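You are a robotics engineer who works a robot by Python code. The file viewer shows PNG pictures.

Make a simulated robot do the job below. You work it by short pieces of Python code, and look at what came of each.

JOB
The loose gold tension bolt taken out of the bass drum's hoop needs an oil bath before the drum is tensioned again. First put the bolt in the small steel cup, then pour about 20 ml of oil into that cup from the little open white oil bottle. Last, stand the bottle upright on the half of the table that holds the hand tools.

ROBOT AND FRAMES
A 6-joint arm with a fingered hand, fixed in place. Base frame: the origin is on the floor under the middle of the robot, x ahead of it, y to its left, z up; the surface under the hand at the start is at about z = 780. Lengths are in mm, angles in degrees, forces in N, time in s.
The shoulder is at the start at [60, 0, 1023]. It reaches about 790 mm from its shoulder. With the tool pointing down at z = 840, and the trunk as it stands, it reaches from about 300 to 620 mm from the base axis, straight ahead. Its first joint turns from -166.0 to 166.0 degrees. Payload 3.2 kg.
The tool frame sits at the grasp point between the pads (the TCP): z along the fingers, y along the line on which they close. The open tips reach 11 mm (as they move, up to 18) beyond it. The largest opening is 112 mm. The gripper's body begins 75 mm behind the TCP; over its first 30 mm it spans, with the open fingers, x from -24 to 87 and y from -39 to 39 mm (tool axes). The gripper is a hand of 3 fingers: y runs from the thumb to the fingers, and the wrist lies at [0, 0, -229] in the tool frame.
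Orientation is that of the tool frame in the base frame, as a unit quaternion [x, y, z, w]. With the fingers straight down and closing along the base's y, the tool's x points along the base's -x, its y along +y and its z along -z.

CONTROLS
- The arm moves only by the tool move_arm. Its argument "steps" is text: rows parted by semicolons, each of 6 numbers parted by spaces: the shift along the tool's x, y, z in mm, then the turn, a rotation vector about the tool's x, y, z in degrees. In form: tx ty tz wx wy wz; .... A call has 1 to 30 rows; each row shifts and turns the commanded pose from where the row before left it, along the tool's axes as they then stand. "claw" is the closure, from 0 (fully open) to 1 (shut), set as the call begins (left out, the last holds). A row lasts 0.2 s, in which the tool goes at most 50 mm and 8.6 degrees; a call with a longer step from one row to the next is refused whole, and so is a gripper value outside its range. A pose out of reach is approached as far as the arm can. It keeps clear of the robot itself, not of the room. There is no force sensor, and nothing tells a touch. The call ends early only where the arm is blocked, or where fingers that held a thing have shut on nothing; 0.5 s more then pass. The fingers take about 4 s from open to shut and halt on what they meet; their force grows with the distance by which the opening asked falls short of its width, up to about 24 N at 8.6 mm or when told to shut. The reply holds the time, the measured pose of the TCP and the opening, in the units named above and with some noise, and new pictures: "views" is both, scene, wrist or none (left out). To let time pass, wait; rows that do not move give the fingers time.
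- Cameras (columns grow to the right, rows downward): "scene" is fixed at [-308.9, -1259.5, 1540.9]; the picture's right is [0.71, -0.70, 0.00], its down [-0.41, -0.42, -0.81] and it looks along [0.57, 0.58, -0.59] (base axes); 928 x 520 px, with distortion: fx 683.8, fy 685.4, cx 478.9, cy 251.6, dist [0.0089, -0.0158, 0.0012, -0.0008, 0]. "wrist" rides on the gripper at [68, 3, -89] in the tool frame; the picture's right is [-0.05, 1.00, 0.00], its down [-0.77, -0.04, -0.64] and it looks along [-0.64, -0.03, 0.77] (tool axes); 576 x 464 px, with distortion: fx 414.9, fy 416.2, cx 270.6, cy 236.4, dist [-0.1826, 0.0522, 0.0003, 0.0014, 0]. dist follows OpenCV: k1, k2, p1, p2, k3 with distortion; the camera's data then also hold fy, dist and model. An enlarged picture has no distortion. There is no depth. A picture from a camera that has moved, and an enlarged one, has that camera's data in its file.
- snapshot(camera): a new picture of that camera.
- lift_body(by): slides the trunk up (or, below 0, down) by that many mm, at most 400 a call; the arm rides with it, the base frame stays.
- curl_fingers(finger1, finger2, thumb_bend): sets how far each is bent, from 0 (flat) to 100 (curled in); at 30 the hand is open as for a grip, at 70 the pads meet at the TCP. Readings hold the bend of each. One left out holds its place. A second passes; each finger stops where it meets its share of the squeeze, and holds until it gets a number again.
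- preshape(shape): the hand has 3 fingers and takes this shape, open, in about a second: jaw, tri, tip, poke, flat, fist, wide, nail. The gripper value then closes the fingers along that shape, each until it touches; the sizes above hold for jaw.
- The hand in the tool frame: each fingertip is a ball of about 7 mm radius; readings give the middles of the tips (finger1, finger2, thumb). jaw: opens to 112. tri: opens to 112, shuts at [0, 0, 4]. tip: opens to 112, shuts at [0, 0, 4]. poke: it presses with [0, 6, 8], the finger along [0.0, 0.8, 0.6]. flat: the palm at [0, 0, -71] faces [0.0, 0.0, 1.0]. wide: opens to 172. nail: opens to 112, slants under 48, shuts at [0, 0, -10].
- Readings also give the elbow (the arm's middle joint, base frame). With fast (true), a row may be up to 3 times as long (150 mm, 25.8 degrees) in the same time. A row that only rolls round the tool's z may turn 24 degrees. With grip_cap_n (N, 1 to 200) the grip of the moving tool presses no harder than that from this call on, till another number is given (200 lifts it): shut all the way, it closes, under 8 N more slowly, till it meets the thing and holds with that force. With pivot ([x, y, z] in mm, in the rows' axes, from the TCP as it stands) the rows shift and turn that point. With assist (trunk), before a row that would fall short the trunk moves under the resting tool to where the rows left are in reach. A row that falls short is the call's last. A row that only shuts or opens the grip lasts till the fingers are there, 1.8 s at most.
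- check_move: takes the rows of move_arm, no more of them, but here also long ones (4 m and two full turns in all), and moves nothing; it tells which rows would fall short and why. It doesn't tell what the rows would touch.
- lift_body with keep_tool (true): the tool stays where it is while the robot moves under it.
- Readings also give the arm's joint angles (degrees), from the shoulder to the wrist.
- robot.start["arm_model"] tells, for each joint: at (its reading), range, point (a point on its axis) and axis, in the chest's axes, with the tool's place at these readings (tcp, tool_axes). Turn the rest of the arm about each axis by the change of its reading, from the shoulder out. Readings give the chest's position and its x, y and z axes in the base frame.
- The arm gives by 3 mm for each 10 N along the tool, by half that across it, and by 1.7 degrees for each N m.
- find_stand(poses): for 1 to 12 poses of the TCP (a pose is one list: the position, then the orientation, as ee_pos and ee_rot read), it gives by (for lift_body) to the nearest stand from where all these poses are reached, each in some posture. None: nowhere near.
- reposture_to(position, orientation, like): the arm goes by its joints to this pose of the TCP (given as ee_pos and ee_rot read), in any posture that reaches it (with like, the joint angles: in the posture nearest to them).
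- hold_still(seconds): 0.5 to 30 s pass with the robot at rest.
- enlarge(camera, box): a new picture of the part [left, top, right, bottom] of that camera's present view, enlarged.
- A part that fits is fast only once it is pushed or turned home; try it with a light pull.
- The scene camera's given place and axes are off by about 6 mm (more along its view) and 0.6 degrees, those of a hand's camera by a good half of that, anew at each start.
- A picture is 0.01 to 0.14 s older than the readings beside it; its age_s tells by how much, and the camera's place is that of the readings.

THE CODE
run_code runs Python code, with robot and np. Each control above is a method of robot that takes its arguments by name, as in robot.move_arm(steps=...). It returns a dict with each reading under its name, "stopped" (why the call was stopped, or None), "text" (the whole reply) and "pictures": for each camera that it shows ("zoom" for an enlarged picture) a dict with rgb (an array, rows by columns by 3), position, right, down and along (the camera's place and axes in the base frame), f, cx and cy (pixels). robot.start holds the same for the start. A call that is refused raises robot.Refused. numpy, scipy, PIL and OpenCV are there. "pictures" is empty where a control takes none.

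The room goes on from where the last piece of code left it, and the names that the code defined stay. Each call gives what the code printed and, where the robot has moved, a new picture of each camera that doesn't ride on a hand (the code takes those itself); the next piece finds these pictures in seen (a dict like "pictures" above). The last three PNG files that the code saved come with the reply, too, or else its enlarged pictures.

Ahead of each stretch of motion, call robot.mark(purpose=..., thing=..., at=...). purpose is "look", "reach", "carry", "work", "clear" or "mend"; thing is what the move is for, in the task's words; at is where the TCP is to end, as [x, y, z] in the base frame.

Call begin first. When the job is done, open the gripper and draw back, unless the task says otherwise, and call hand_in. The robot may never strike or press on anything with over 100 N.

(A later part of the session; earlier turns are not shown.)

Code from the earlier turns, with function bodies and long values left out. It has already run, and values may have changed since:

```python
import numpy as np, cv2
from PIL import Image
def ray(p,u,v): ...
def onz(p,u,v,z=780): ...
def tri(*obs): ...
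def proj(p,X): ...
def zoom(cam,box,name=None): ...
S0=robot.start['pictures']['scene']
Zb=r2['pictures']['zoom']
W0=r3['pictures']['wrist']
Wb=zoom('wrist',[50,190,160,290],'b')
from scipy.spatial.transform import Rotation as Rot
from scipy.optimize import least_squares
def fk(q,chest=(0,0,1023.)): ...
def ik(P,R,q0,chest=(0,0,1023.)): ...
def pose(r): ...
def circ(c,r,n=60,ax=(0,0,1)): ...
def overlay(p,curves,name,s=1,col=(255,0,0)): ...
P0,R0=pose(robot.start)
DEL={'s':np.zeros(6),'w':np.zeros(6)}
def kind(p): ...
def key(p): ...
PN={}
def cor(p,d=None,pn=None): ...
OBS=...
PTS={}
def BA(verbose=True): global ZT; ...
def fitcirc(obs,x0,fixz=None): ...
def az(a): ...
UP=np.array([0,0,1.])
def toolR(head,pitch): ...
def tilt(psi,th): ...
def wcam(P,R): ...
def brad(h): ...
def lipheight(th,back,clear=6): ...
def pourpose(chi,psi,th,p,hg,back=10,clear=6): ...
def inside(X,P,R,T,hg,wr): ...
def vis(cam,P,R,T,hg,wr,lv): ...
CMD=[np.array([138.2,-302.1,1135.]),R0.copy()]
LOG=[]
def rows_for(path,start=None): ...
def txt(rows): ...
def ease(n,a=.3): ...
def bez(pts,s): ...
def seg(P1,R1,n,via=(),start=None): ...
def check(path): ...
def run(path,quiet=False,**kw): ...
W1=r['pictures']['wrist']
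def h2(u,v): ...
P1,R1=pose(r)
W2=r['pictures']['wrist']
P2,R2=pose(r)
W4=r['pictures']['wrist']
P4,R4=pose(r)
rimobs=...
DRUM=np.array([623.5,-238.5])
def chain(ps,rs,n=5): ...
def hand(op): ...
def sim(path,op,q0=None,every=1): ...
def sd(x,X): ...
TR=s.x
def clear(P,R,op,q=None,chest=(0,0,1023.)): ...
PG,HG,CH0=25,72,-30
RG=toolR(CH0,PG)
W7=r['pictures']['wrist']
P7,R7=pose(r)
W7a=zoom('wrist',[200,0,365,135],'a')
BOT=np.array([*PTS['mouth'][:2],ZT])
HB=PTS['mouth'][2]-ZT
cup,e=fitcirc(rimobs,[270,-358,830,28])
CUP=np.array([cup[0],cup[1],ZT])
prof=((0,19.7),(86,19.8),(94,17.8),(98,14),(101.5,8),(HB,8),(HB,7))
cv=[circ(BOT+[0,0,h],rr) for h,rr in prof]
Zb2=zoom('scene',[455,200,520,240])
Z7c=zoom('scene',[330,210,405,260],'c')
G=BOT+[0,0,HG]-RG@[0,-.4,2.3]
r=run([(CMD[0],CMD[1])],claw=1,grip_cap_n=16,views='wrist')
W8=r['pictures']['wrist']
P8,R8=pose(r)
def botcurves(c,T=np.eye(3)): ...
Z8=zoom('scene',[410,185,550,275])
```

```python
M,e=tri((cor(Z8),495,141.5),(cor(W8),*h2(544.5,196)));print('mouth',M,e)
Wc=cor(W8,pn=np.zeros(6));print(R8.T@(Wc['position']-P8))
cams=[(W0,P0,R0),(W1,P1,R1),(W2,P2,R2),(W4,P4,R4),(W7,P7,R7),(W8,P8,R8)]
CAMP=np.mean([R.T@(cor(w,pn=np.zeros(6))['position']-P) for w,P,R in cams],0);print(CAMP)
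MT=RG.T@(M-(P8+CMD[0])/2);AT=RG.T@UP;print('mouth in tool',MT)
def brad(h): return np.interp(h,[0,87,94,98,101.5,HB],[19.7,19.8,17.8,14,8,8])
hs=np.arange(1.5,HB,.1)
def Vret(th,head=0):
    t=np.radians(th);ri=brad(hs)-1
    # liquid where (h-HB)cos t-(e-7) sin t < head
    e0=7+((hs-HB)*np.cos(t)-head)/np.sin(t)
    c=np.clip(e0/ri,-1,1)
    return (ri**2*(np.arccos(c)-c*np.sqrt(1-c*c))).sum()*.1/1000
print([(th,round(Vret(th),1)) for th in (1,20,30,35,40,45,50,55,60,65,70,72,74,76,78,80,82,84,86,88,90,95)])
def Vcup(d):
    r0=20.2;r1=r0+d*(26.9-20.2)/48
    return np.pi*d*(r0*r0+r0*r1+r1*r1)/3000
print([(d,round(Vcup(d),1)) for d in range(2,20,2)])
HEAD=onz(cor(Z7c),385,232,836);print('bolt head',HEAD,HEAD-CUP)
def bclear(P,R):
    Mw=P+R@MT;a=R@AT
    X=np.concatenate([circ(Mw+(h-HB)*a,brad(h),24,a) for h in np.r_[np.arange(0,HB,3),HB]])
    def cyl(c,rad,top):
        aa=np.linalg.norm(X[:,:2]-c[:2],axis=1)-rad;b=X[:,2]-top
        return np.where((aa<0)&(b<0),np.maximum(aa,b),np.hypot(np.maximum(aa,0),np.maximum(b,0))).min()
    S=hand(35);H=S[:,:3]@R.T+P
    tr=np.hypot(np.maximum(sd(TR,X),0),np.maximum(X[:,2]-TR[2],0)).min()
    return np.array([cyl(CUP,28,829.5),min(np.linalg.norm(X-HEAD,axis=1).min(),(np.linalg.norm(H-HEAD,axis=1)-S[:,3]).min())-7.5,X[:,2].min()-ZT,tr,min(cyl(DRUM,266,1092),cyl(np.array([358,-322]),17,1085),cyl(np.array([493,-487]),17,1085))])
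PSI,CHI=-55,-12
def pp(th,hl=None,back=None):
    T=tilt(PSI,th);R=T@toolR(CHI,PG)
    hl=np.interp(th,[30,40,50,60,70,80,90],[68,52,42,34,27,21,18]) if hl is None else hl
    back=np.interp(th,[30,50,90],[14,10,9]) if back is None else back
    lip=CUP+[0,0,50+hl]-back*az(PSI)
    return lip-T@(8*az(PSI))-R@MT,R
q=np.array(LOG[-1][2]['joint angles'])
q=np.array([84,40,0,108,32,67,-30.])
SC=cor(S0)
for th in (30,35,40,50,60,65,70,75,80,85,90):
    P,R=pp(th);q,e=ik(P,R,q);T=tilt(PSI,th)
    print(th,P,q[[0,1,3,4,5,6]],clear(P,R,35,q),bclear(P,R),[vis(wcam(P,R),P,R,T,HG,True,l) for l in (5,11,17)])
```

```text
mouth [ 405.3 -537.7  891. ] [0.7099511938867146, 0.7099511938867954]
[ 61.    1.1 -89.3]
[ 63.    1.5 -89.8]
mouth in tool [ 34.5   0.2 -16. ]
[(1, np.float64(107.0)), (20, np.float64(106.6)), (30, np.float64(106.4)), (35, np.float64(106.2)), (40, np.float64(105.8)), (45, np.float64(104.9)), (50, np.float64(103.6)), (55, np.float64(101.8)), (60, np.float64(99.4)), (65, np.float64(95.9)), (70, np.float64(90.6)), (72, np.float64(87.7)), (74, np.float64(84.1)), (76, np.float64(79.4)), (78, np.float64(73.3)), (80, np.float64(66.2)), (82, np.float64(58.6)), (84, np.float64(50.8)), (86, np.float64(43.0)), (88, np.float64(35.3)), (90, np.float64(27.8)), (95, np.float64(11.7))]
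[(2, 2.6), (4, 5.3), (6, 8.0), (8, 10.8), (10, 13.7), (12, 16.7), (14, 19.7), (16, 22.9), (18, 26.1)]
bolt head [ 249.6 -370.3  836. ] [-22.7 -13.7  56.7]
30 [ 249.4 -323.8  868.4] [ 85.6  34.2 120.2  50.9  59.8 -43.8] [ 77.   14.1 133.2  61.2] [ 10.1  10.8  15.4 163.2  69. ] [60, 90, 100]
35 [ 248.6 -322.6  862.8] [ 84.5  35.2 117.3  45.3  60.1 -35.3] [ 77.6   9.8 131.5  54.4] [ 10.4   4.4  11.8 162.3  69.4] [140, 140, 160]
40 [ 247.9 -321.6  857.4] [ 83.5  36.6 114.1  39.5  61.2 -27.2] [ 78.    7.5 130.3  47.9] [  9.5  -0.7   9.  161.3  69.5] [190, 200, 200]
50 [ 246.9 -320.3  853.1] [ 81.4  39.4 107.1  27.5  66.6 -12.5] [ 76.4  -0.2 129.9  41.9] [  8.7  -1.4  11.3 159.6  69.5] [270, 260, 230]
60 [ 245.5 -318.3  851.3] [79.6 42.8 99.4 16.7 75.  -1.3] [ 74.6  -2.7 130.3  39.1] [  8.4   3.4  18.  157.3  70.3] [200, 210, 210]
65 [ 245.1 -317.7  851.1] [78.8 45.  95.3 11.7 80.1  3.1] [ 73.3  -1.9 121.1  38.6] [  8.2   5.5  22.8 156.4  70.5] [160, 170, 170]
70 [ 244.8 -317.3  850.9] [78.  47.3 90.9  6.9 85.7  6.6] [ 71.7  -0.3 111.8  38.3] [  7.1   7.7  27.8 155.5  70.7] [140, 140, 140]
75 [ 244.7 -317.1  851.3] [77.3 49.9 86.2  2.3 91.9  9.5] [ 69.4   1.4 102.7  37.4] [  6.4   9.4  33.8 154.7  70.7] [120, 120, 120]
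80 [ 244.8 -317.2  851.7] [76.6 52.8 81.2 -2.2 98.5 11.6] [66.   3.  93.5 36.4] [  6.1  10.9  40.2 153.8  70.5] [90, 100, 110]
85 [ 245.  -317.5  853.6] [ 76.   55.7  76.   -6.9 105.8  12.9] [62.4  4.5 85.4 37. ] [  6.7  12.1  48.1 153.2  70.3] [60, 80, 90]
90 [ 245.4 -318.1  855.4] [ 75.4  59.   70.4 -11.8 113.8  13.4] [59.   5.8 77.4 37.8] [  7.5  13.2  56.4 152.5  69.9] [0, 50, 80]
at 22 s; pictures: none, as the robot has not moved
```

```python
for PSI,CHI in ((-55,-12),(-55,-20),(-55,-25),(-62,-27)):
  print(PSI,CHI);q=np.array([84,40,0,108,32,67,-30.])
  for th in (30,40,50,60,70,75,80,85,90):
    for hl in np.arange(12,90,1.):
        P,R=pp(th,hl,11)
        if clear(P,R,35)[1]>6 and bclear(P,R)[:3].min()>7: break
    q,e=ik(P,R,q);T=tilt(PSI,th)
    print(th,hl,P,q[[0,1,3,4,5,6]],clear(P,R,35,q),bclear(P,R)[:3],[vis(wcam(P,R),P,R,T,HG+1.5,True,l) for l in (5,11,17)],vis(SC,P,R,T,HG,False,25))
```

```text
-55 -12
30 68.0 [ 251.1 -326.2  868.4] [ 85.3  34.5 119.5  50.8  59.8 -43.3] [ 74.8  13.2 130.5  61.2] [ 7.5  8.4 15.4] [20, 60, 90] 90
40 63.0 [ 248.4 -322.5  868.4] [ 83.4  35.  113.8  38.   62.5 -25.6] [ 77.3  14.4 132.2  58.9] [15.8  7.6 20. ] [180, 180, 190] 90
50 58.0 [ 246.3 -319.4  869.1] [ 81.5  37.  107.1  25.8  68.7 -11.2] [ 77.2  14.9 134.1  57.9] [21.6  7.6 27.3] [280, 270, 270] 90
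60 48.0 [ 244.8 -317.3  865.3] [79.7 40.8 99.6 15.4 76.8 -0.7] [ 75.6   8.6 135.   53.1] [21.2  7.3 32. ] [230, 230, 230] 90
70 39.0 [ 244.  -316.   862.9] [78.1 45.6 91.2  6.1 87.2  6.7] [ 72.8   6.2 121.6  50.3] [18.9 10.  39.8] [130, 150, 150] 90
75 35.0 [ 243.8 -315.8  862.3] [77.4 48.3 86.7  1.6 93.2  9.4] [ 70.6   6.3 111.7  48.4] [17.4 11.4 44.8] [120, 120, 120] 90
80 30.0 [ 243.8 -315.8  860.7] [76.7 51.4 81.8 -2.7 99.4 11.5] [ 67.2   6.3 101.   45.4] [15.  12.7 49.2] [90, 90, 100] 90
85 19.0 [ 243.9 -316.   853.1] [ 76.   55.5  76.7  -6.7 105.3  12.9] [63.7  6.1 86.2 36.5] [ 7.  13.9 47.6] [50, 80, 90] 90
90 17.0 [ 244.2 -316.4  854.4] [ 75.4  58.7  71.2 -11.6 113.1  13.5] [60.2  7.5 78.  36.8] [ 7.1 15.  55.4] [0, 50, 70] 90
-55 -20
30 68.0 [ 251.1 -326.2  868.4] [ 83.3  30.2 125.7  61.6  50.5 -42.4] [ 71.4  15.7 135.4  63.7] [ 7.5 13.7 15.4] [90, 110, 110] 90
40 57.0 [ 248.5 -322.4  862.4] [ 81.2  31.4 119.7  45.8  51.3 -21.5] [ 72.7  13.4 136.2  56.1] [11.9  7.  14. ] [210, 210, 210] 90
50 50.0 [ 246.4 -319.4  861.1] [ 79.2  33.5 112.6  30.1  57.2  -3.9] [ 72.8  11.4 137.1  53.7] [15.5  7.  19.3] [350, 290, 250] 90
60 40.0 [ 244.8 -317.3  857.3] [ 77.3  37.4 104.6  17.4  66.1   8.3] [ 71.6   6.5 137.5  49.4] [14.2  8.2 24. ] [200, 200, 200] 90
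70 33.0 [ 244.  -316.   856.9] [75.6 42.1 95.6  6.6 77.8 16.3] [ 68.2   6.5 124.1  48.6] [13.2 11.8 33.8] [140, 140, 140] 90
75 28.0 [ 243.8 -315.8  855.3] [74.9 45.1 90.8  1.8 84.1 18.9] [ 64.9   6.4 113.4  45.5] [10.7 13.2 37.8] [100, 120, 120] 90
80 22.0 [ 243.8 -315.8  852.7] [74.2 48.4 85.6 -2.7 90.6 20.8] [ 61.5   6.6 102.   41.5] [ 7.8 14.4 41.2] [60, 80, 100] 90
85 19.0 [ 243.9 -316.   853.1] [73.5 51.7 80.2 -7.4 98.2 21.9] [58.   7.8 92.7 40.7] [ 7.  15.3 47.6] [0, 40, 80] 90
90 17.0 [ 244.3 -316.4  854.4] [ 73.   55.1  74.4 -12.4 106.4  22.2] [54.5  9.1 84.3 41. ] [ 7.1 16.1 55.4] [0, 0, 40] 90
-55 -25
30 68.0 [ 251.1 -326.2  868.4] [ 81.5  27.7 129.2  69.4  44.7 -42.6] [ 68.3  17.2 137.3  65.3] [ 7.5 16.  15.4] [100, 120, 120] 90
40 53.0 [ 248.5 -322.5  858.4] [ 79.3  29.5 123.   51.3  44.3 -19.3] [ 69.8  12.8 138.6  54.2] [ 9.4  7.3 10. ] [230, 220, 210] 90
50 44.0 [ 246.4 -319.4  855.1] [ 77.3  31.8 115.7  32.7  49.9   0.9] [ 70.    7.5 139.1  50.2] [11.   7.2 13.3] [290, 280, 270] 90
60 38.0 [ 244.9 -317.3  855.3] [ 75.5  35.1 107.3  17.6  60.   14.7] [ 69.2   6.8 139.8  50.2] [12.5 10.1 22. ] [190, 190, 190] 90
70 29.0 [ 244.  -316.   852.9] [73.8 40.2 98.   6.2 72.2 22.7] [ 64.7   6.1 125.3  47.3] [ 9.5 13.  29.8] [120, 130, 140] 90
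75 24.0 [ 243.8 -315.8  851.3] [73.1 43.3 93.1  1.2 78.8 25.2] [ 61.5   6.5 114.6  44.3] [ 7.1 14.4 33.8] [90, 100, 120] 90
80 22.0 [ 243.8 -315.7  852.7] [72.4 46.2 87.7 -3.7 86.4 26.8] [ 58.2   8.  106.   44.4] [ 7.8 15.6 41.2] [20, 60, 90] 90
85 19.0 [ 243.9 -316.   853. ] [71.8 49.6 82.1 -8.5 94.2 27.6] [54.8  9.1 96.7 43.6] [ 7.  16.5 47.6] [0, 0, 60] 90
90 17.0 [ 244.3 -316.4  854.4] [ 71.2  53.2  76.1 -13.5 102.7  27.6] [51.3 10.2 88.1 43.9] [ 7.1 17.  55.4] [0, 0, 0] 90
-62 -27
30 68.0 [ 255.  -323.9  868.4] [ 81.5  28.1 130.6  73.4  46.  -44.4] [ 64.1  15.7 139.5  63.7] [ 7.5 14.8 15.4] [80, 100, 120] 90
40 54.0 [ 252.8 -319.8  859.4] [ 80.   29.8 124.4  55.9  45.7 -21.5] [ 65.3  11.4 141.6  53.1] [ 9.8  7.  10.9] [200, 220, 220] 90
50 45.0 [ 251.1 -316.6  856.1] [ 78.5  32.1 117.2  38.2  51.   -1.6] [ 65.3   6.7 142.8  48.7] [11.7  7.5 14.3] [310, 260, 220] 90
60 40.0 [ 249.8 -314.2  857.3] [ 77.1  35.3 109.   23.4  60.7  12.4] [ 64.2   6.5 144.3  49.4] [14.2 11.3 24.1] [210, 200, 200] 90
70 33.0 [ 249.1 -312.9  856.9] [ 76.   40.  100.   12.1  72.5  21. ] [ 61.2   6.5 125.5  48.6] [13.3 14.9 33.9] [130, 140, 150] 90
75 28.0 [ 249.  -312.6  855.3] [75.4 43.  95.2  7.4 78.8 23.8] [ 58.2   6.4 114.6  45.5] [10.7 16.2 37.8] [100, 110, 120] 90
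80 22.0 [ 249.  -312.6  852.7] [74.9 46.3 90.2  3.  85.4 25.9] [ 55.2   6.6 102.9  41.5] [ 7.7 17.3 41.2] [60, 90, 100] 90
85 19.0 [ 249.1 -312.8  853.1] [74.5 49.5 84.9 -1.5 92.7 27.2] [52.1  7.8 93.3 40.7] [ 7.  18.2 47.6] [0, 50, 70] 90
90 17.0 [ 249.4 -313.3  854.4] [ 74.1  52.9  79.3  -6.1 100.6  27.9] [49.   9.1 84.5 41. ] [ 7.1 19.  55.4] [0, 0, 30] 90
at 22 s; pictures: none, as the robot has not moved
```

```python
PSI,CHI=-60,-20
def pp(th,hl=None,back=None):
    T=tilt(PSI,th);R=T@toolR(CHI,PG)
    hl=np.interp(th,[30,40,50,60,70,75,80,85,90],[72,61,52,44,36,32,27,22,19]) if hl is None else hl
    back=10 if back is None else back
    lip=CUP+[0,0,50+hl]-back*az(PSI)
    return lip-T@(8*az(PSI))-R@MT,R
def arc(pts,ss):
    g=np.linspace(0,1,400);X=np.array([bez(pts,s) for s in g]);L=np.r_[0,np.cumsum(np.linalg.norm(np.diff(X,axis=0),axis=1))]
    return [bez(pts,np.interp(s*L[-1],L,g)) for s in ss]
def sm(x): x=np.clip(x,0,1);return x*x*(3-2*x)
TH=52
Pe,Re=pp(TH)
n=26;ss=ease(n,.35)
Ps=arc([G,G+[0,0,70],G+[-40,25,90],Pe+[10,-45,85],Pe+[-8,14,65],Pe],ss)
tt=(np.arange(n)+1)/n
path=[(P,tilt(PSI,TH*sm((t-.33)/.67))@toolR(CH0+(CHI-CH0)*sm((t-.1)/.5),PG)) for P,t in zip(Ps,tt)]
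q=sim(path,35)
for (P,R),t in zip(path,tt): print(round(TH*sm((t-.33)/.67)),bclear(P,R),(P+R@MT-CUP))
check(path)
W8a=zoom('wrist',[215,50,330,142]);Image.fromarray((255*(W8a['rgb']/255.)**.5).astype(np.uint8)).save('a.png')
```

```text
0 [ 405.2 -537.   853.8] [ 69.1  61.4  80.4 104.9  46.4 -64.7] dq 0 e 0.0 [43.5 77.1 11.4 55.9]
1 [ 405.1 -537.   858.5] [ 69.1  60.7  80.7 104.6  46.2 -64.1] dq 1 e 0.0 [43.5 81.2 15.7 60.6]
2 [ 404.5 -536.5  866.1] [ 69.1  59.5  81.3 103.9  46.  -63.1] dq 1 e 0.0 [43.6 88.  22.2 68.2]
3 [ 402.8 -535.2  876.3] [ 69.4  57.9  82.2 102.5  45.9 -61.9] dq 2 e 0.0 [43.9 97.1 31.  78.3]
4 [ 399.  -531.9  888. ] [ 69.9  55.8  83.7 100.6  46.4 -60.7] dq 2 e 0.0 [ 44.5 105.   41.5  90.1]
5 [ 392.5 -525.5  899.7] [ 70.7  53.2  86.2  98.6  47.5 -60.4] dq 3 e 0.0 [ 45.1 111.1  52.4 101.8]
6 [ 383.5 -516.1  909.7] [ 71.7  50.5  89.6  96.7  49.2 -61.1] dq 3 e 0.0 [ 45.8 114.   61.9 111.8]
7 [ 373.1 -504.3  917.5] [ 72.9  47.8  93.5  95.   51.3 -62.6] dq 4 e 0.0 [ 46.8 114.8  69.5 119.6]
8 [ 362.  -491.1  923.3] [ 74.2  45.2  97.5  93.3  53.4 -64.4] dq 4 e 0.0 [ 48.3 115.1  75.1 125.3]
9 [ 350.8 -477.2  927.4] [ 75.5  42.7 101.   90.5  55.  -64.6] dq 4 e 0.0 [ 50.6 116.5  79.  129.2]
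10 [ 339.8 -462.8  930.3] [ 76.7  40.2 104.   86.9  55.8 -63. ] dq 4 e 0.0 [ 52.6 112.5  82.1 131.7]
11 [ 329.  -448.2  932.2] [ 77.9  37.8 106.6  82.5  56.2 -59.9] dq 4 e 0.0 [ 46.8 109.3  85.3 132.9]
12 [ 318.3 -433.4  933.2] [ 79.   35.5 108.7  77.5  56.4 -55.7] dq 5 e 0.0 [ 41.1 104.8  89.2 132.9]
13 [ 307.9 -418.4  933.3] [ 79.9  33.3 110.5  72.2  56.4 -50.5] dq 5 e 0.0 [ 39.   98.9  94.5 131.9]
14 [ 297.7 -403.2  932.6] [ 80.7  31.2 112.1  66.7  56.4 -44.8] dq 6 e 0.0 [ 38.2  88.7 101.6 130. ]
15 [ 287.8 -387.9  931. ] [ 81.2  29.2 113.6  61.2  56.5 -38.7] dq 6 e 0.0 [ 38.2  80.4 110.4 127.1]
16 [ 278.2 -372.6  928.2] [ 81.7  27.6 114.9  55.8  56.8 -32.8] dq 6 e 0.0 [ 42.1  74.2 120.7 123.2]
17 [ 269.2 -357.4  924. ] [ 82.1  26.5 116.1  50.5  57.4 -27.3] dq 6 e 0.0 [ 49.   68.  130.  117.9]
18 [ 261.1 -343.   917.9] [ 82.3  25.9 117.   45.8  58.1 -22.4] dq 5 e 0.0 [ 57.3  60.8 137.8 110.8]
19 [ 254.6 -330.5  909.4] [ 82.3  26.1 117.6  41.9  58.7 -18.3] dq 4 e 0.0 [ 65.2  52.6 144.5 101.5]
20 [ 250.3 -321.4  898.6] [ 82.   27.3 117.5  38.9  59.  -14.8] dq 4 e 0.0 [ 70.9  43.3 148.4  90. ]
21 [ 248.7 -316.9  886.7] [ 81.6  29.3 116.4  36.3  59.3 -11.5] dq 3 e 0.0 [ 72.9  33.8 147.7  77.6]
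22 [ 248.7 -316.   876.4] [ 81.   31.5 114.7  34.1  59.9  -8.5] dq 3 e 0.0 [ 72.4  24.6 144.4  66.9]
23 [ 249.2 -316.6  868.8] [ 80.5  33.4 112.9  32.2  60.6  -6.1] dq 2 e 0.0 [ 70.9  16.3 141.3  59. ]
24 [ 249.7 -317.3  864.2] [ 80.2  34.6 111.6  30.8  61.2  -4.5] dq 2 e 0.0 [ 69.8  11.3 139.1  54.3]
25 [ 249.9 -317.7  862.7] [ 80.1  35.1 111.2  30.4  61.4  -3.9] dq 1 e 0.0 [ 69.3   9.7 138.4  52.7]
0 [176.6  67.4   0.8  38.9  64.5] [ 132.9 -180.6  112.5]
0 [176.5  71.5   5.5  38.8  64.6] [ 132.8 -180.5  117.2]
0 [175.8  78.1  13.1  38.7  64.9] [ 132.2 -180.1  124.8]
0 [173.7  87.4  23.3  38.2  65.7] [ 130.5 -178.7  135. ]
0 [168.8  98.1  35.1  37.4  67.5] [ 126.7 -175.4  146.8]
0 [159.9 108.3  46.8  36.4  71. ] [ 120.2 -169.1  158.5]
0 [147.2 112.3  56.8  35.7  76.8] [ 111.2 -159.6  168.5]
0 [132.1 112.2  64.5  37.   79.7] [ 100.7 -147.8  176.2]
0 [115.8 109.6  70.3  39.2  78. ] [  89.7 -134.6  182. ]
1 [ 98.3 108.4  74.1  42.5  76.6] [  78.9 -121.3  186.1]
3 [ 80.  101.   76.5  48.8  75.6] [  68.4 -107.9  189. ]
5 [62.  81.3 77.7 58.1 75.5] [ 58.4 -94.8 190.7]
8 [46.1 61.9 78.1 70.2 75.2] [ 48.8 -81.7 191.5]
12 [36.9 43.6 77.9 85.4 64.8] [ 39.6 -68.7 191.2]
16 [ 33.6  29.4  77.1 102.7  58.5] [ 30.7 -55.8 189.9]
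20 [ 25.5  20.2  75.7 121.   57.3] [ 22.1 -42.8 187.3]
25 [ 23.5  14.2  73.7 138.2  57.8] [ 13.9 -29.8 183.4]
29 [ 20.5  22.7  70.7 152.9  58.3] [  6.2 -16.9 177.8]
34 [ 21.1  37.4  66.2 163.4  60.6] [ -0.7  -4.7 170.2]
38 [ 31.9  42.2  59.8 169.6  64.5] [ -6.1   5.8 160.1]
42 [ 36.1  37.3  51.  173.   67.6] [ -9.4  13.2 147.6]
45 [ 33.6  26.9  41.4 172.3  68.8] [-10.2  16.3 134.2]
48 [ 27.8  17.8  33.1 169.6  68.5] [ -9.6  16.1 122.5]
50 [ 22.1  11.3  27.2 166.6  67.8] [ -8.5  14.7 113.8]
52 [ 18.3   7.6  23.7 163.7  67.2] [ -7.7  13.4 108.5]
52 [ 16.9   6.5  22.5 162.7  67. ] [ -7.5  12.9 106.7]
max step 18.290323499324682 4.470090635558513
every row is in reach
fingertips at the last pose, as now bent (base frame): [[249.0, -340.0, 851.0], [234.0, -327.0, 844.0], [263.0, -300.0, 872.0]]
at 22 s; pictures: scene, a.png
```

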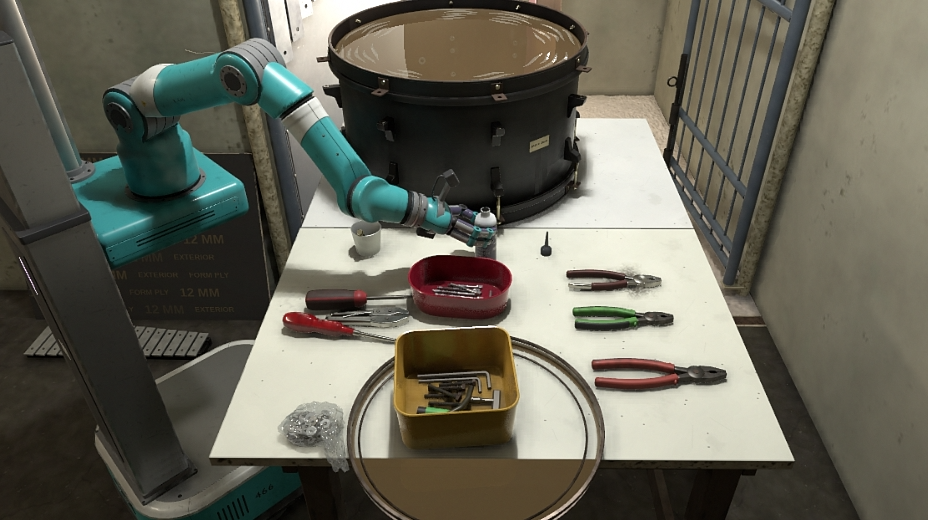

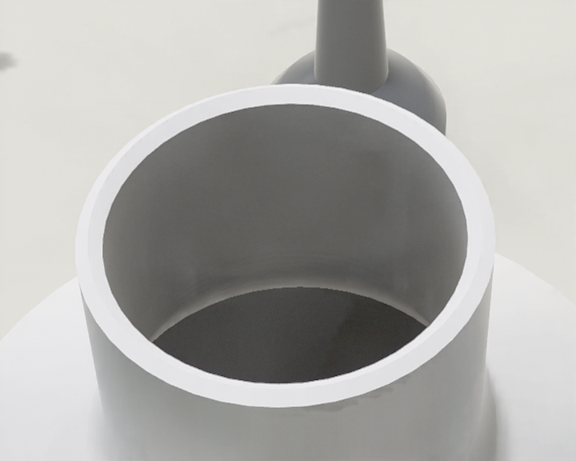

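```python
TH=42
Pe,Re=pp(TH,68)
Ps=arc([G,G+[0,0,70],G+[-40,25,95],Pe+[10,-45,85],Pe+[-8,14,65],Pe],ss)
path=[(P,tilt(PSI,TH*sm((t-.33)/.67))@toolR(CH0+(CHI-CH0)*sm((t-.1)/.5),PG)) for P,t in zip(Ps,tt)]
print(np.min([bclear(P,R) for P,R in path[3:]],0),np.min([clear(P,R,35) for P,R in path],0))
CARRY=path
robot.mark(purpose='carry',thing='white oil bottle',at=Pe.tolist())
r=run(path,views='wrist')
def look(r,ov=True):
    global Wn,Zn,Pn,Rn
    Wn=r['pictures']['wrist'];Pn,Rn=pose(r)
    Zn=zoom('scene',[300,180,430,265])
    a=Rn@AT;Mw=Pn+Rn@MT
    cv=[circ(Mw+(h-HB)*a,rr,ax=a) for h,rr in ((0,19.7),(87,19.8),(HB,8))]+[circ(CUP+[0,0,50],28)]
    overlay(cor(Wn),cv if ov else [],'a',2);overlay(cor(Zn),cv if ov else [],'b')
look(r)
```

```text
[20.3 14.8 23.2 36.  57.3] [38.  21.  11.4 55.9]
t: 27.7
ee_pos: [250.3, -318.6, 874.3]
ee_rot: [0.9, -0.283, 0.299, -0.144]
opening: 33.1
shape: jaw
bend: [59.0, 58.0, 58.0]
fingertips: [[9.7, 23.1, 4.6], [-9.9, 24.1, 4.7], [0.2, -23.2, 2.6]]
joint angles: [81.8, 30.8, 0.0, 118.2, 42.5, 56.1, -18.1]
elbow: [84.7, -177.4, 1258.5]
joints allow a turn about the tool's z of: [190.0, -150.0]
trunk travel left (down, up): [-506.0, 84.0]
chest position: [-0.2, -0.1, 1024.2]
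chest axes: [[1.0, 0.0, 0.0], [0.0, 1.0, -0.0001], [0.0, 0.0001, 1.0]]
t 27.7 stopped None open 33.1 err [-1.3  2.1 -0.2] [-0.08, 0.1, 0.15]
at 28 s; pictures: scene, a.png, b.png
```

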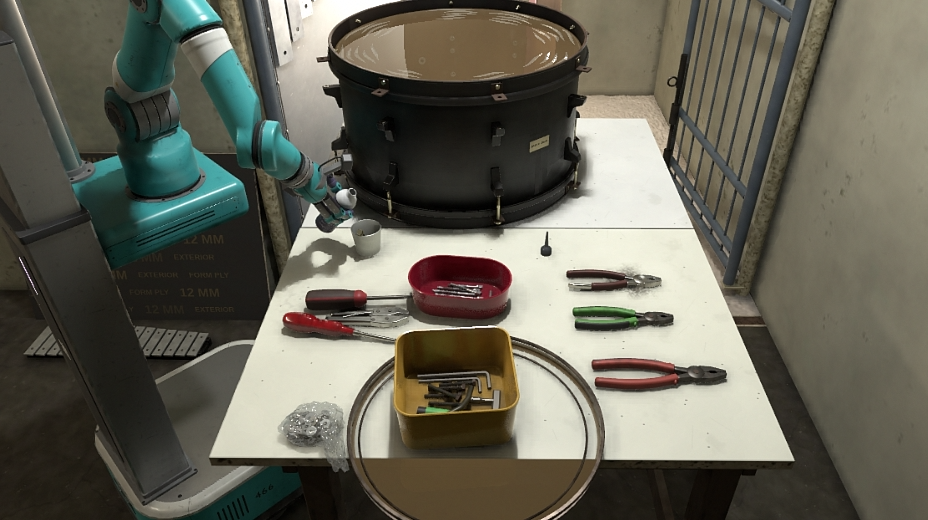

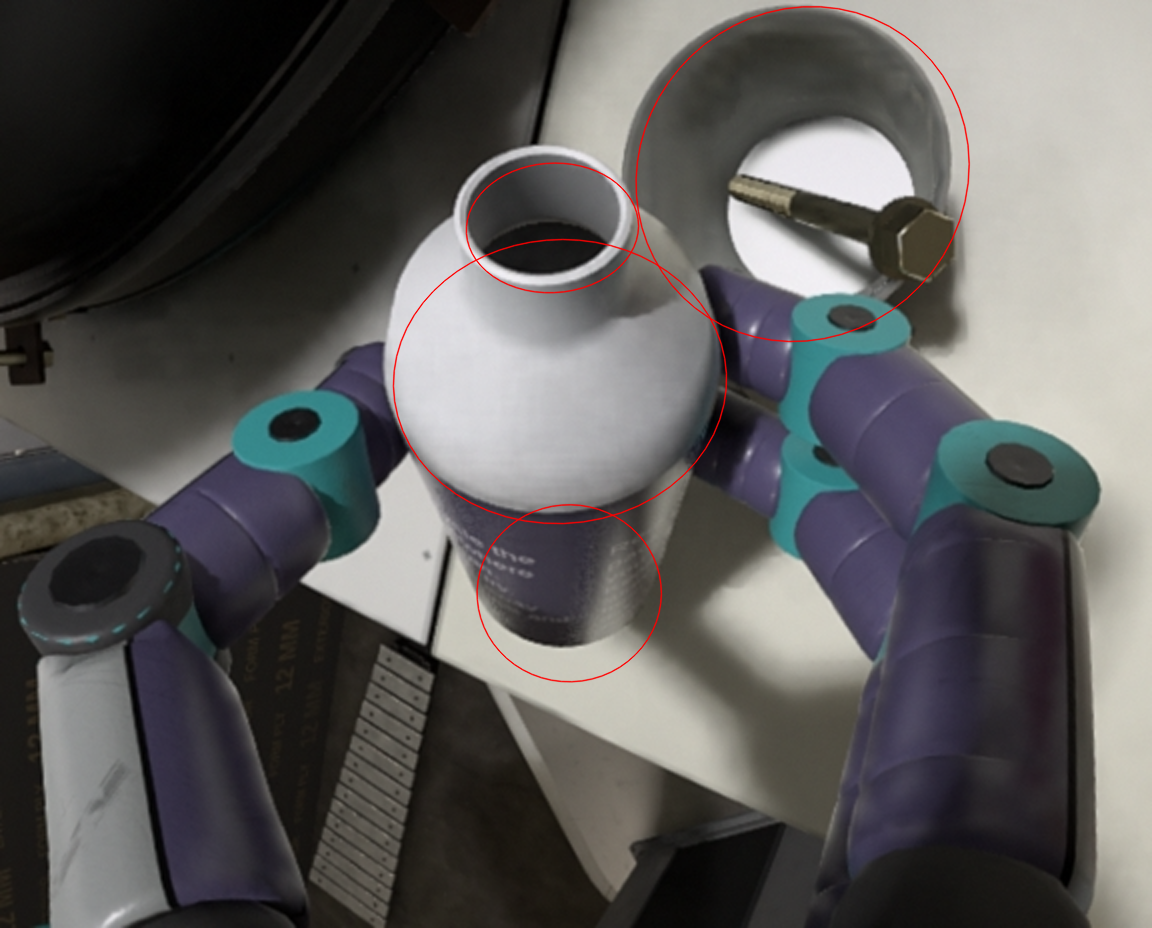

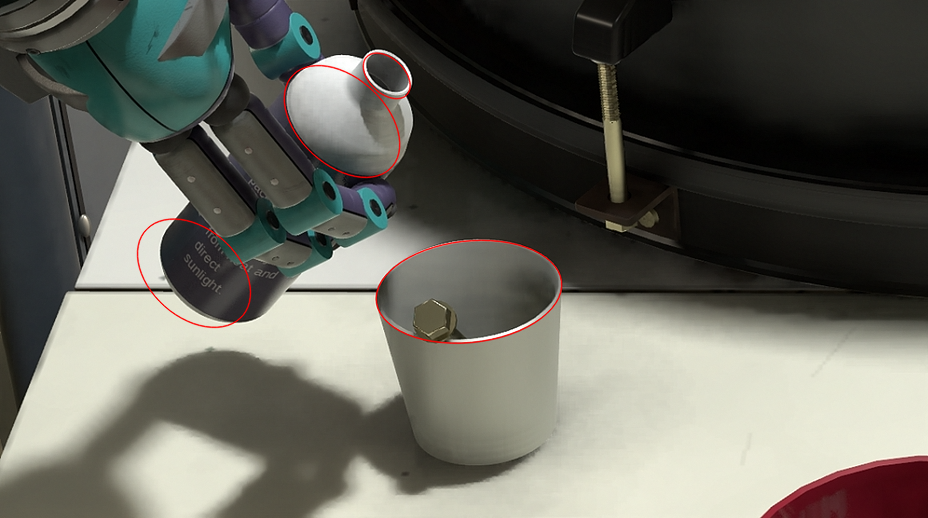

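```python
W9,Z9,P9,R9=Wn,Zn,Pn,Rn
W9a=zoom('wrist',[150,50,420,340],'a')
Z9a=zoom('scene',[305,180,385,240],'b')
w=robot.snapshot(camera='wrist')['pictures']['wrist']
print(np.abs(w['rgb'].astype(float)-W9['rgb']).mean(), w['position'],W9['position'],W9a['position'])
im=np.hstack([cv2.resize(x['rgb'][50:345,180:370],None,fx=3,fy=3,interpolation=cv2.INTER_CUBIC) for x in (W8,w)])
Image.fromarray(im).save('c.png')
print(R9.T@(cor(W9)['position']-P9), CMD[1].T@(cor(W9)['position']-CMD[0]))
for P,R,rr in LOG:
    p,Rf,_=fk(rr['joint angles']);print(p-P,np.array(rr['ee_pos'])-P)
```

```text
6.666277538314176 [ 240.3 -369.9  973.8] [ 240.3 -369.9  973.8] [ 240.3 -369.9  973.8]
[ 65.    0.7 -89.1] [ 62.9  -0.6 -89.5]
[ 0.6  0.8 -0.5] [ 0.5 -0.8  0.4]
[1.4 0.1 1.1] [0.1 0.6 0.5]
[1.2 0.4 1.1] [0.  0.6 0.9]
[-0.4 -0.1  0.8] [ 0.  -0.1  0.7]
[-0.1 -0.8  1.4] [ 0.1 -1.2  1.8]
[ 0.2  0.  -0.2] [ 0.4  0.2 -0.9]
[ 0.6  1.4 -0.8] [ 0.2  1.  -0.2]
[ 0.1 -0.5 -0. ] [ 0.3 -1.1  1.4]
[-0.1 -0.3 -0.5] [ 0.2 -1.   1.5]
[-0.5  0.2  0.6] [-1.3  2.1 -0.2]
at 28 s; pictures: a.png, b.png, c.png
```

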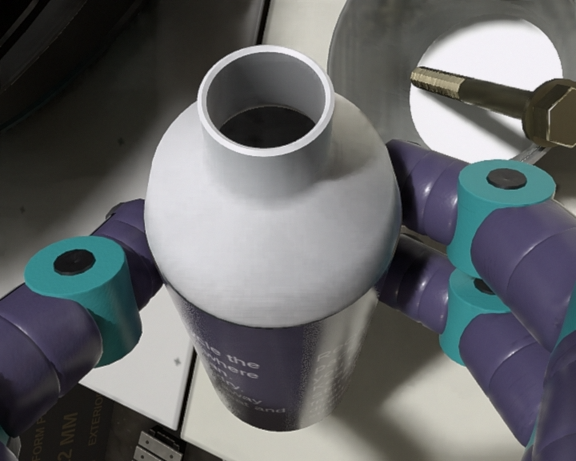

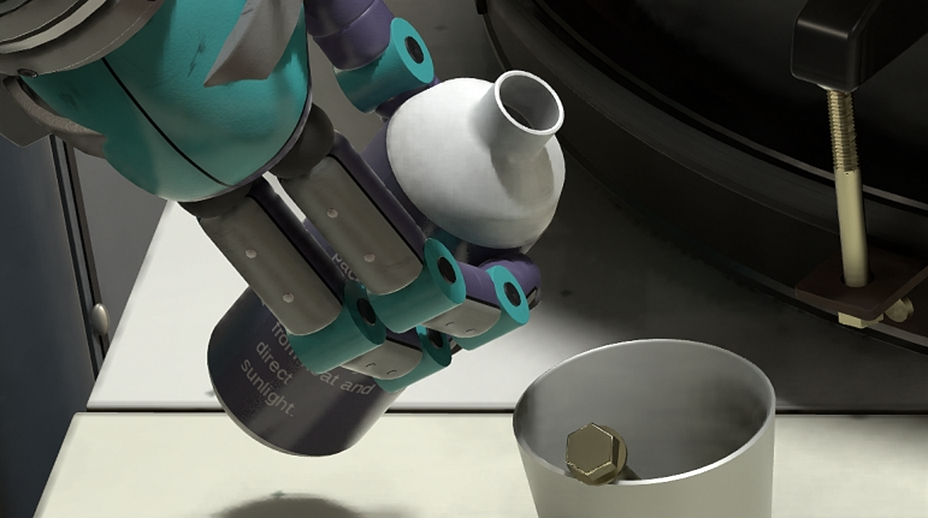

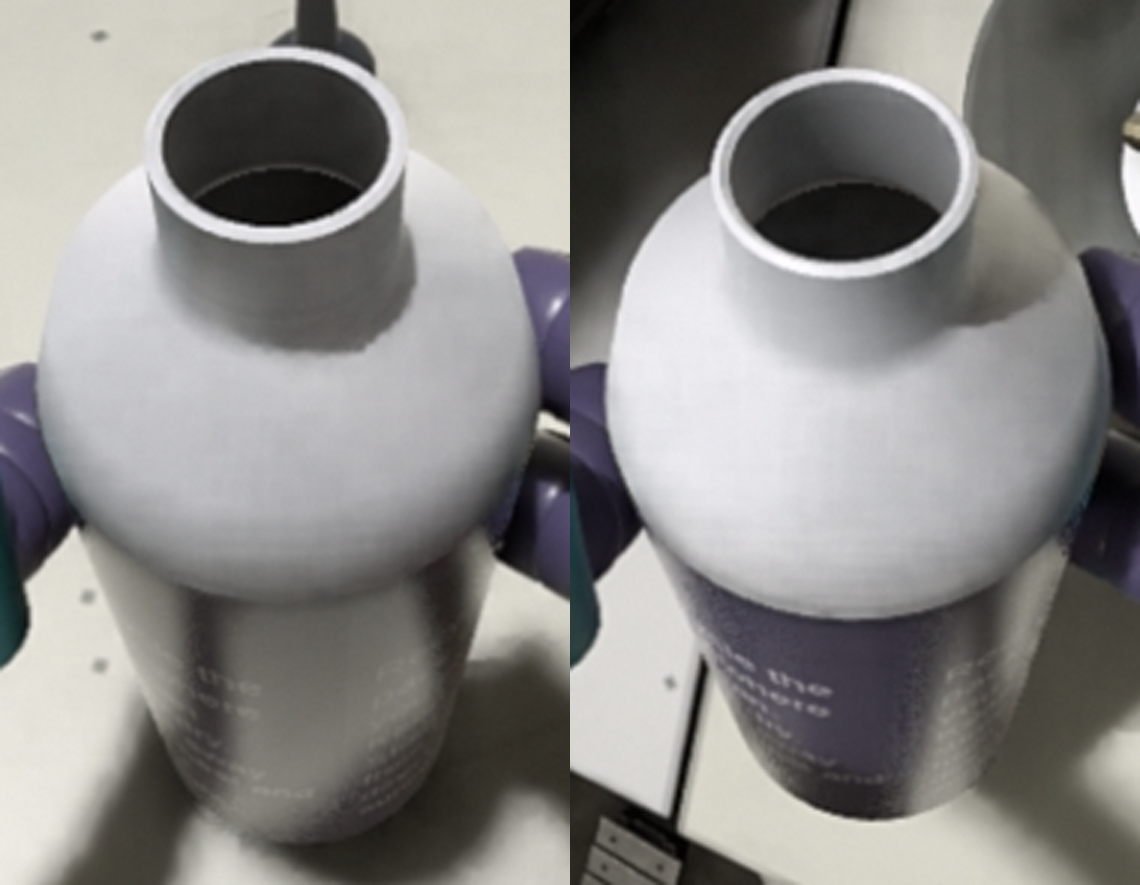

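```python
from scipy.ndimage import map_coordinates,gaussian_filter
cams.append((W9,P9,R9))
idx=[None,0,1,3,6,8,9]
cp=[];cr=[]
for (w,P,R),i in zip(cams,idx):
    if i is None: Pc,Rc=np.array([138.2,-302.1,1135.]),R0
    else:
        pf,Rf,_=fk(LOG[i][2]['joint angles']);Pc,Rc=(pf+LOG[i][0])/2,R
    c=cor(w,pn=np.zeros(6));cp.append(Rc.T@(c['position']-Pc));cr.append(Rc.T@np.stack([c['right'],c['down'],c['along']],1))
print(np.array(cp));CAMP=np.mean(cp,0);CAMR=Rot.from_matrix(cr).mean().as_matrix();print(CAMP)
def setcam(p,P,R):
    q=dict(p);q['position']=P+R@CAMP;q['right'],q['down'],q['along']=(R@CAMR).T;return q
def edges(p,C,k=6,sig=1.,pol=0):
    im=gaussian_filter(p['rgb'].astype(float),(sig,sig,0));uv=proj(p,C)
    t=np.gradient(uv,axis=0);nn=np.stack([t[:,1],-t[:,0]],1);nn/=np.linalg.norm(nn,axis=1)[:,None]
    d=np.arange(-k,k+.01,.25);out=[]
    for i,(a,n_) in enumerate(zip(uv,nn)):
        xy=a+np.outer(d,n_)
        if xy.min()<1 or xy[:,0].max()>im.shape[1]-2 or xy[:,1].max()>im.shape[0]-2: continue
        v=np.stack([map_coordinates(im[...,c],xy[:,::-1].T,order=1) for c in range(3)],1)
        g=gaussian_filter(np.linalg.norm(np.gradient(v,axis=0),axis=1),2);j=g.argmax()
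        if 0<j<len(d)-1: out.append((i,xy[j],n_,g[j]))
    return out
def arc3(c,rad,ax,toward,half,n=25):
    e1=toward-ax*(toward@ax);e1/=np.linalg.norm(e1);e2=np.cross(ax,e1);t=np.radians(np.linspace(-half,half,n))
    return c+rad*(np.outer(np.cos(t),e1)+np.outer(np.sin(t),e2))
AT0=AT.copy();MT0=MT.copy()
def bax(x): return Rot.from_rotvec(np.radians(x[3]*np.array([0,1,0])+x[4]*np.cross(AT0,[0,1,0]))).apply(AT0)
def bcur(x):
    a=bax(x);m=x[:3];tw=np.array([0,0,-1.])
    return [arc3(m,7,a,tw,175,40),arc3(m+(87-HB)*a,19.8,a,tw,45),arc3(m+(1-HB)*a,19.7,a,tw,55)]
def fitbottle(w,x0,name=None):
    p=setcam(w,np.zeros(3),np.eye(3));x=np.array(x0,float)
    for k in (5,3,2):
        E=[edges(p,C,k,.8) for C in bcur(x)]
        def f(y):
            o=[]
            for C,e in zip(bcur(y),E):
                uv=proj(p,C);o+=[(uv[i]-xy)@n_ for i,xy,n_,g in e]
            return np.array(o)
        s=least_squares(f,x,loss='soft_l1',f_scale=.4);x=s.x
    if name: overlay(p,bcur(x),name,2)
    return x,np.median(np.abs(s.fun))
def c3(u,v): return (u+.5)/3-.5+180,(v+.5)/3-.5+50
def init(w,m,l,b):
    p=setcam(w,np.zeros(3),np.eye(3))
    f=lambda x:np.r_[proj(p,x[:3])[0]-m,proj(p,bcur(x)[1])[12]-l,proj(p,bcur(x)[2])[12]-b,(x[:3]@AT0-38)*.5]
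    return least_squares(f,np.r_[MT0,0,0]).x
X8,e=fitbottle(W8,init(W8,c3(276,144),c3(300,604),c3(305,843)),'a');print(X8,e)
X9,e=fitbottle(W9,init(W9,c3(275.5,172),c3(298,620),c3(297,820)),'b');print(X9,e)
pf,Rf,_=fk(r['joint angles']);Pc=(pf+CMD[0])/2;a=R9@bax(X9);Mw=Pc+R9@X9[:3]
overlay(cor(Z9a),[circ(Mw+(h-HB)*a,rr,ax=a) for h,rr in ((1,19.7),(87,19.8),(HB,8))],'c')
print('tilt',np.degrees(np.arccos(a[2])),np.degrees(np.arctan2(a[1],a[0])))
```

```text
[[ 63.7   2.8 -90.6]
 [ 63.9   0.7 -90.4]
 [ 63.6   1.5 -90.1]
 [ 63.6   1.6 -90. ]
 [ 63.3   0.4 -89.3]
 [ 62.8   1.7 -89.5]
 [ 62.9  -0.2 -89.2]]
[ 63.4   1.2 -89.9]
[ 35.6   0.1 -16.4   0.7   0.3] 0.2398630592065258
[ 34.7  -0.  -18.8   3.7   0.2] 0.28171809883629356
tilt 39.28269941299147 -63.6916431890673
at 28 s; pictures: a.png, b.png, c.png
```

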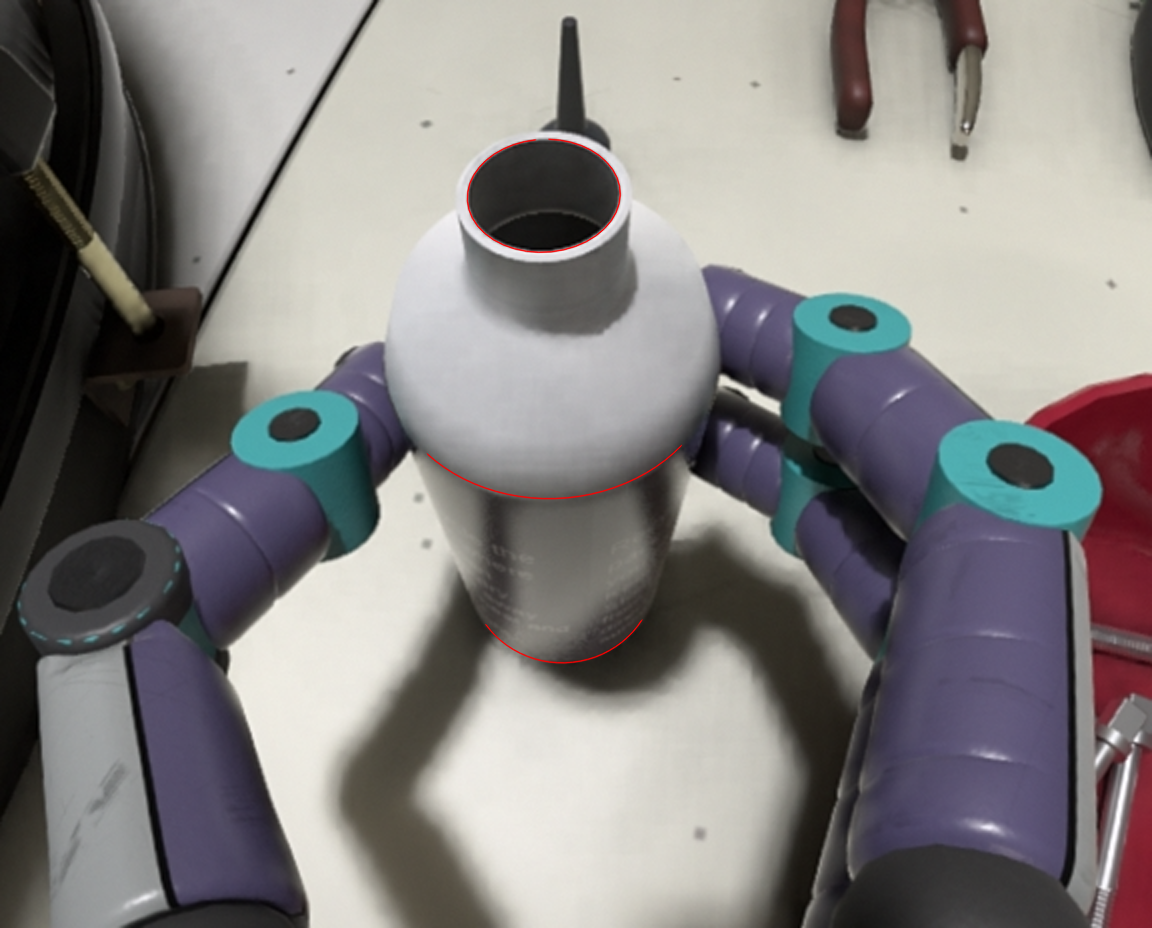

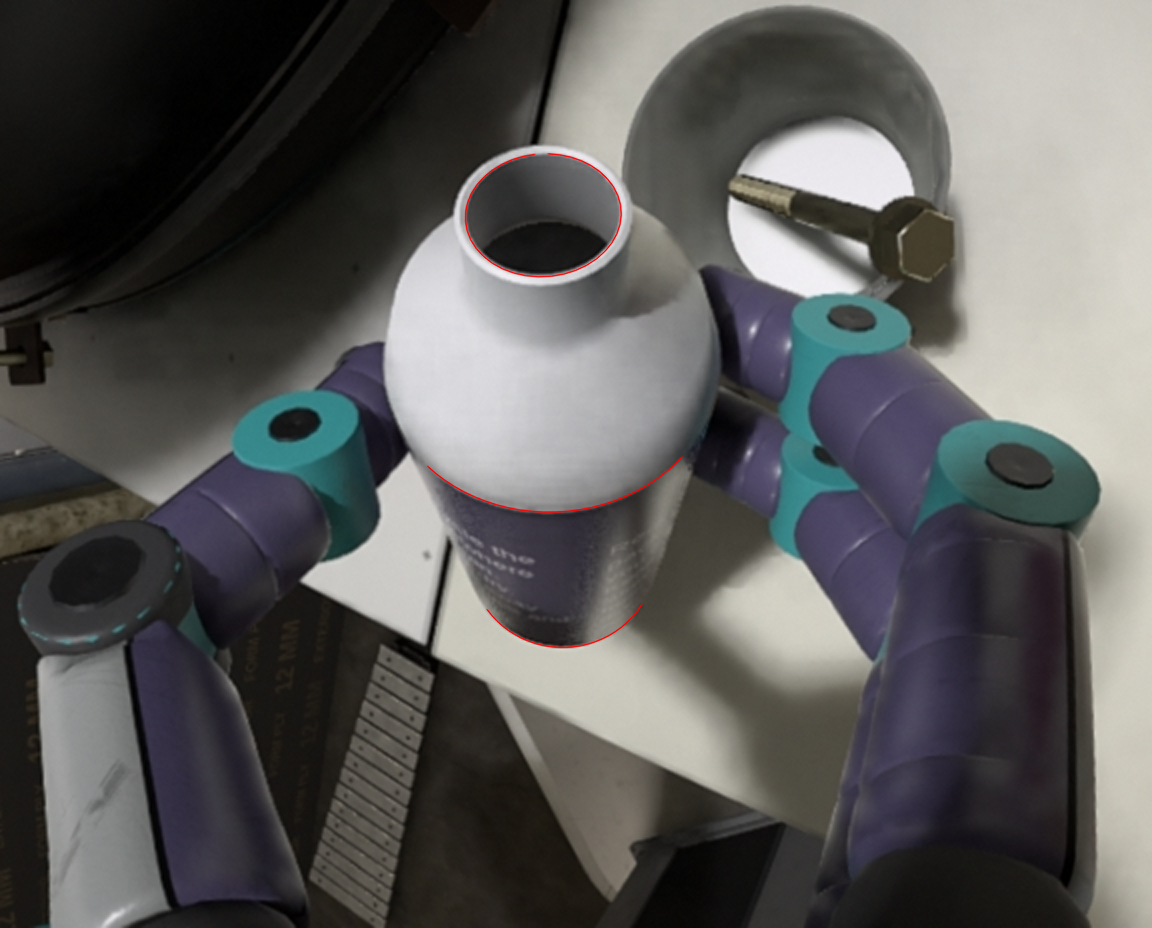

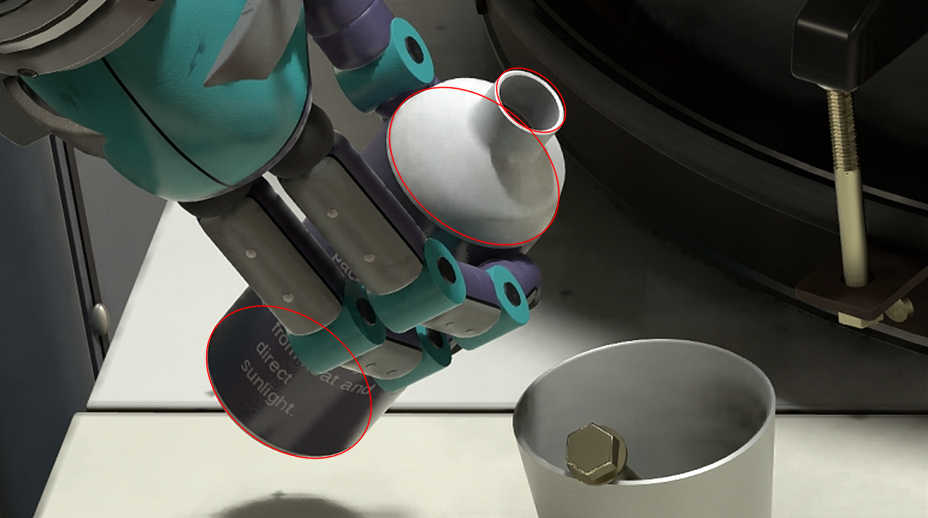

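```python
XB=X9.copy();MT=XB[:3].copy();AT=bax(XB)
def lipof(P,R):
    a=R@AT;d=-UP+a*a[2];d/=np.linalg.norm(d);return P+R@MT+8*d
def pp(th,hl=None,back=10):
    R=tilt(PSI,th)@toolR(CHI,PG);a=R@AT;e=np.r_[a[:2],0];e/=np.linalg.norm(e)
    P=CUP+[0,0,50]-back*e-lipof(np.zeros(3),R)
    if hl is None:
        for hl in np.arange(14,100,.25):
            Q=P+[0,0,hl]
            if clear(Q,R,35)[1]>6 and bclear(Q,R)[:3].min()>7: break
    return P+[0,0,hl],R
def tiltpath(th1,n,back=10):
    P1_,R1_=pp(th1,back=back);L0=lipof(*CMD);L1=lipof(P1_,R1_);out=[]
    for s in ease(n):
        R=tilt(PSI,TH+(th1-TH)*s)@toolR(CHI,PG)
        out.append((L0+(L1-L0)*s-lipof(np.zeros(3),R),R))
    return out
HIST=[]
def status(r):
    global XB,MT,AT,Wn,Pn,Rn,Zn
    w=robot.snapshot(camera='wrist')['pictures']['wrist']
    _,Rn=pose(r);Pn=(fk(r['joint angles'])[0]+CMD[0])/2
    XB,e=fitbottle(w,XB);XB,e=fitbottle(w,XB);MT=XB[:3].copy();AT=bax(XB);a=Rn@AT
    t=np.degrees(np.arccos(a[2]))
    print('grip',XB,round(e,2),'tilt %.1f az %.0f keeps %.1f ml'%(t,np.degrees(np.arctan2(a[1],a[0])),Vret(t)),'lip',lipof(Pn,Rn)-CUP-[0,0,50])
    Wn=setcam(w,Pn,Rn);HIST.append((r['t'],t,Wn))
    overlay(Wn,[C@Rn.T+Pn for C in bcur(XB)[1:]],'a',2)
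    Zn=zoom('scene',[305,185,415,262],'b')
path=tiltpath(60,9)
print(np.min([bclear(P,R) for P,R in path],0),np.min([clear(P,R,35) for P,R in path],0))
robot.mark(purpose='work',thing='white oil bottle, poured into the small steel cup',at=pp(80)[0].tolist())
r=run(path,quiet=True);TH=60
status(r)
```

```text
[ 17.6   8.3  25.5 161.9  65.8] [ 67.1   6.1 139.8  50.6]
t 29.8 stopped None open 33.1 err [ 1.2  0.4 -0.5] [-0.23, -0.18, 0.09]
grip [ 34.6  -0.1 -19.1   4.    0.1] 0.24 tilt 56.7 az -63 keeps 101.1 ml lip [-4.4  8.7 47.1]
at 30 s; pictures: scene, a.png, b.png
```

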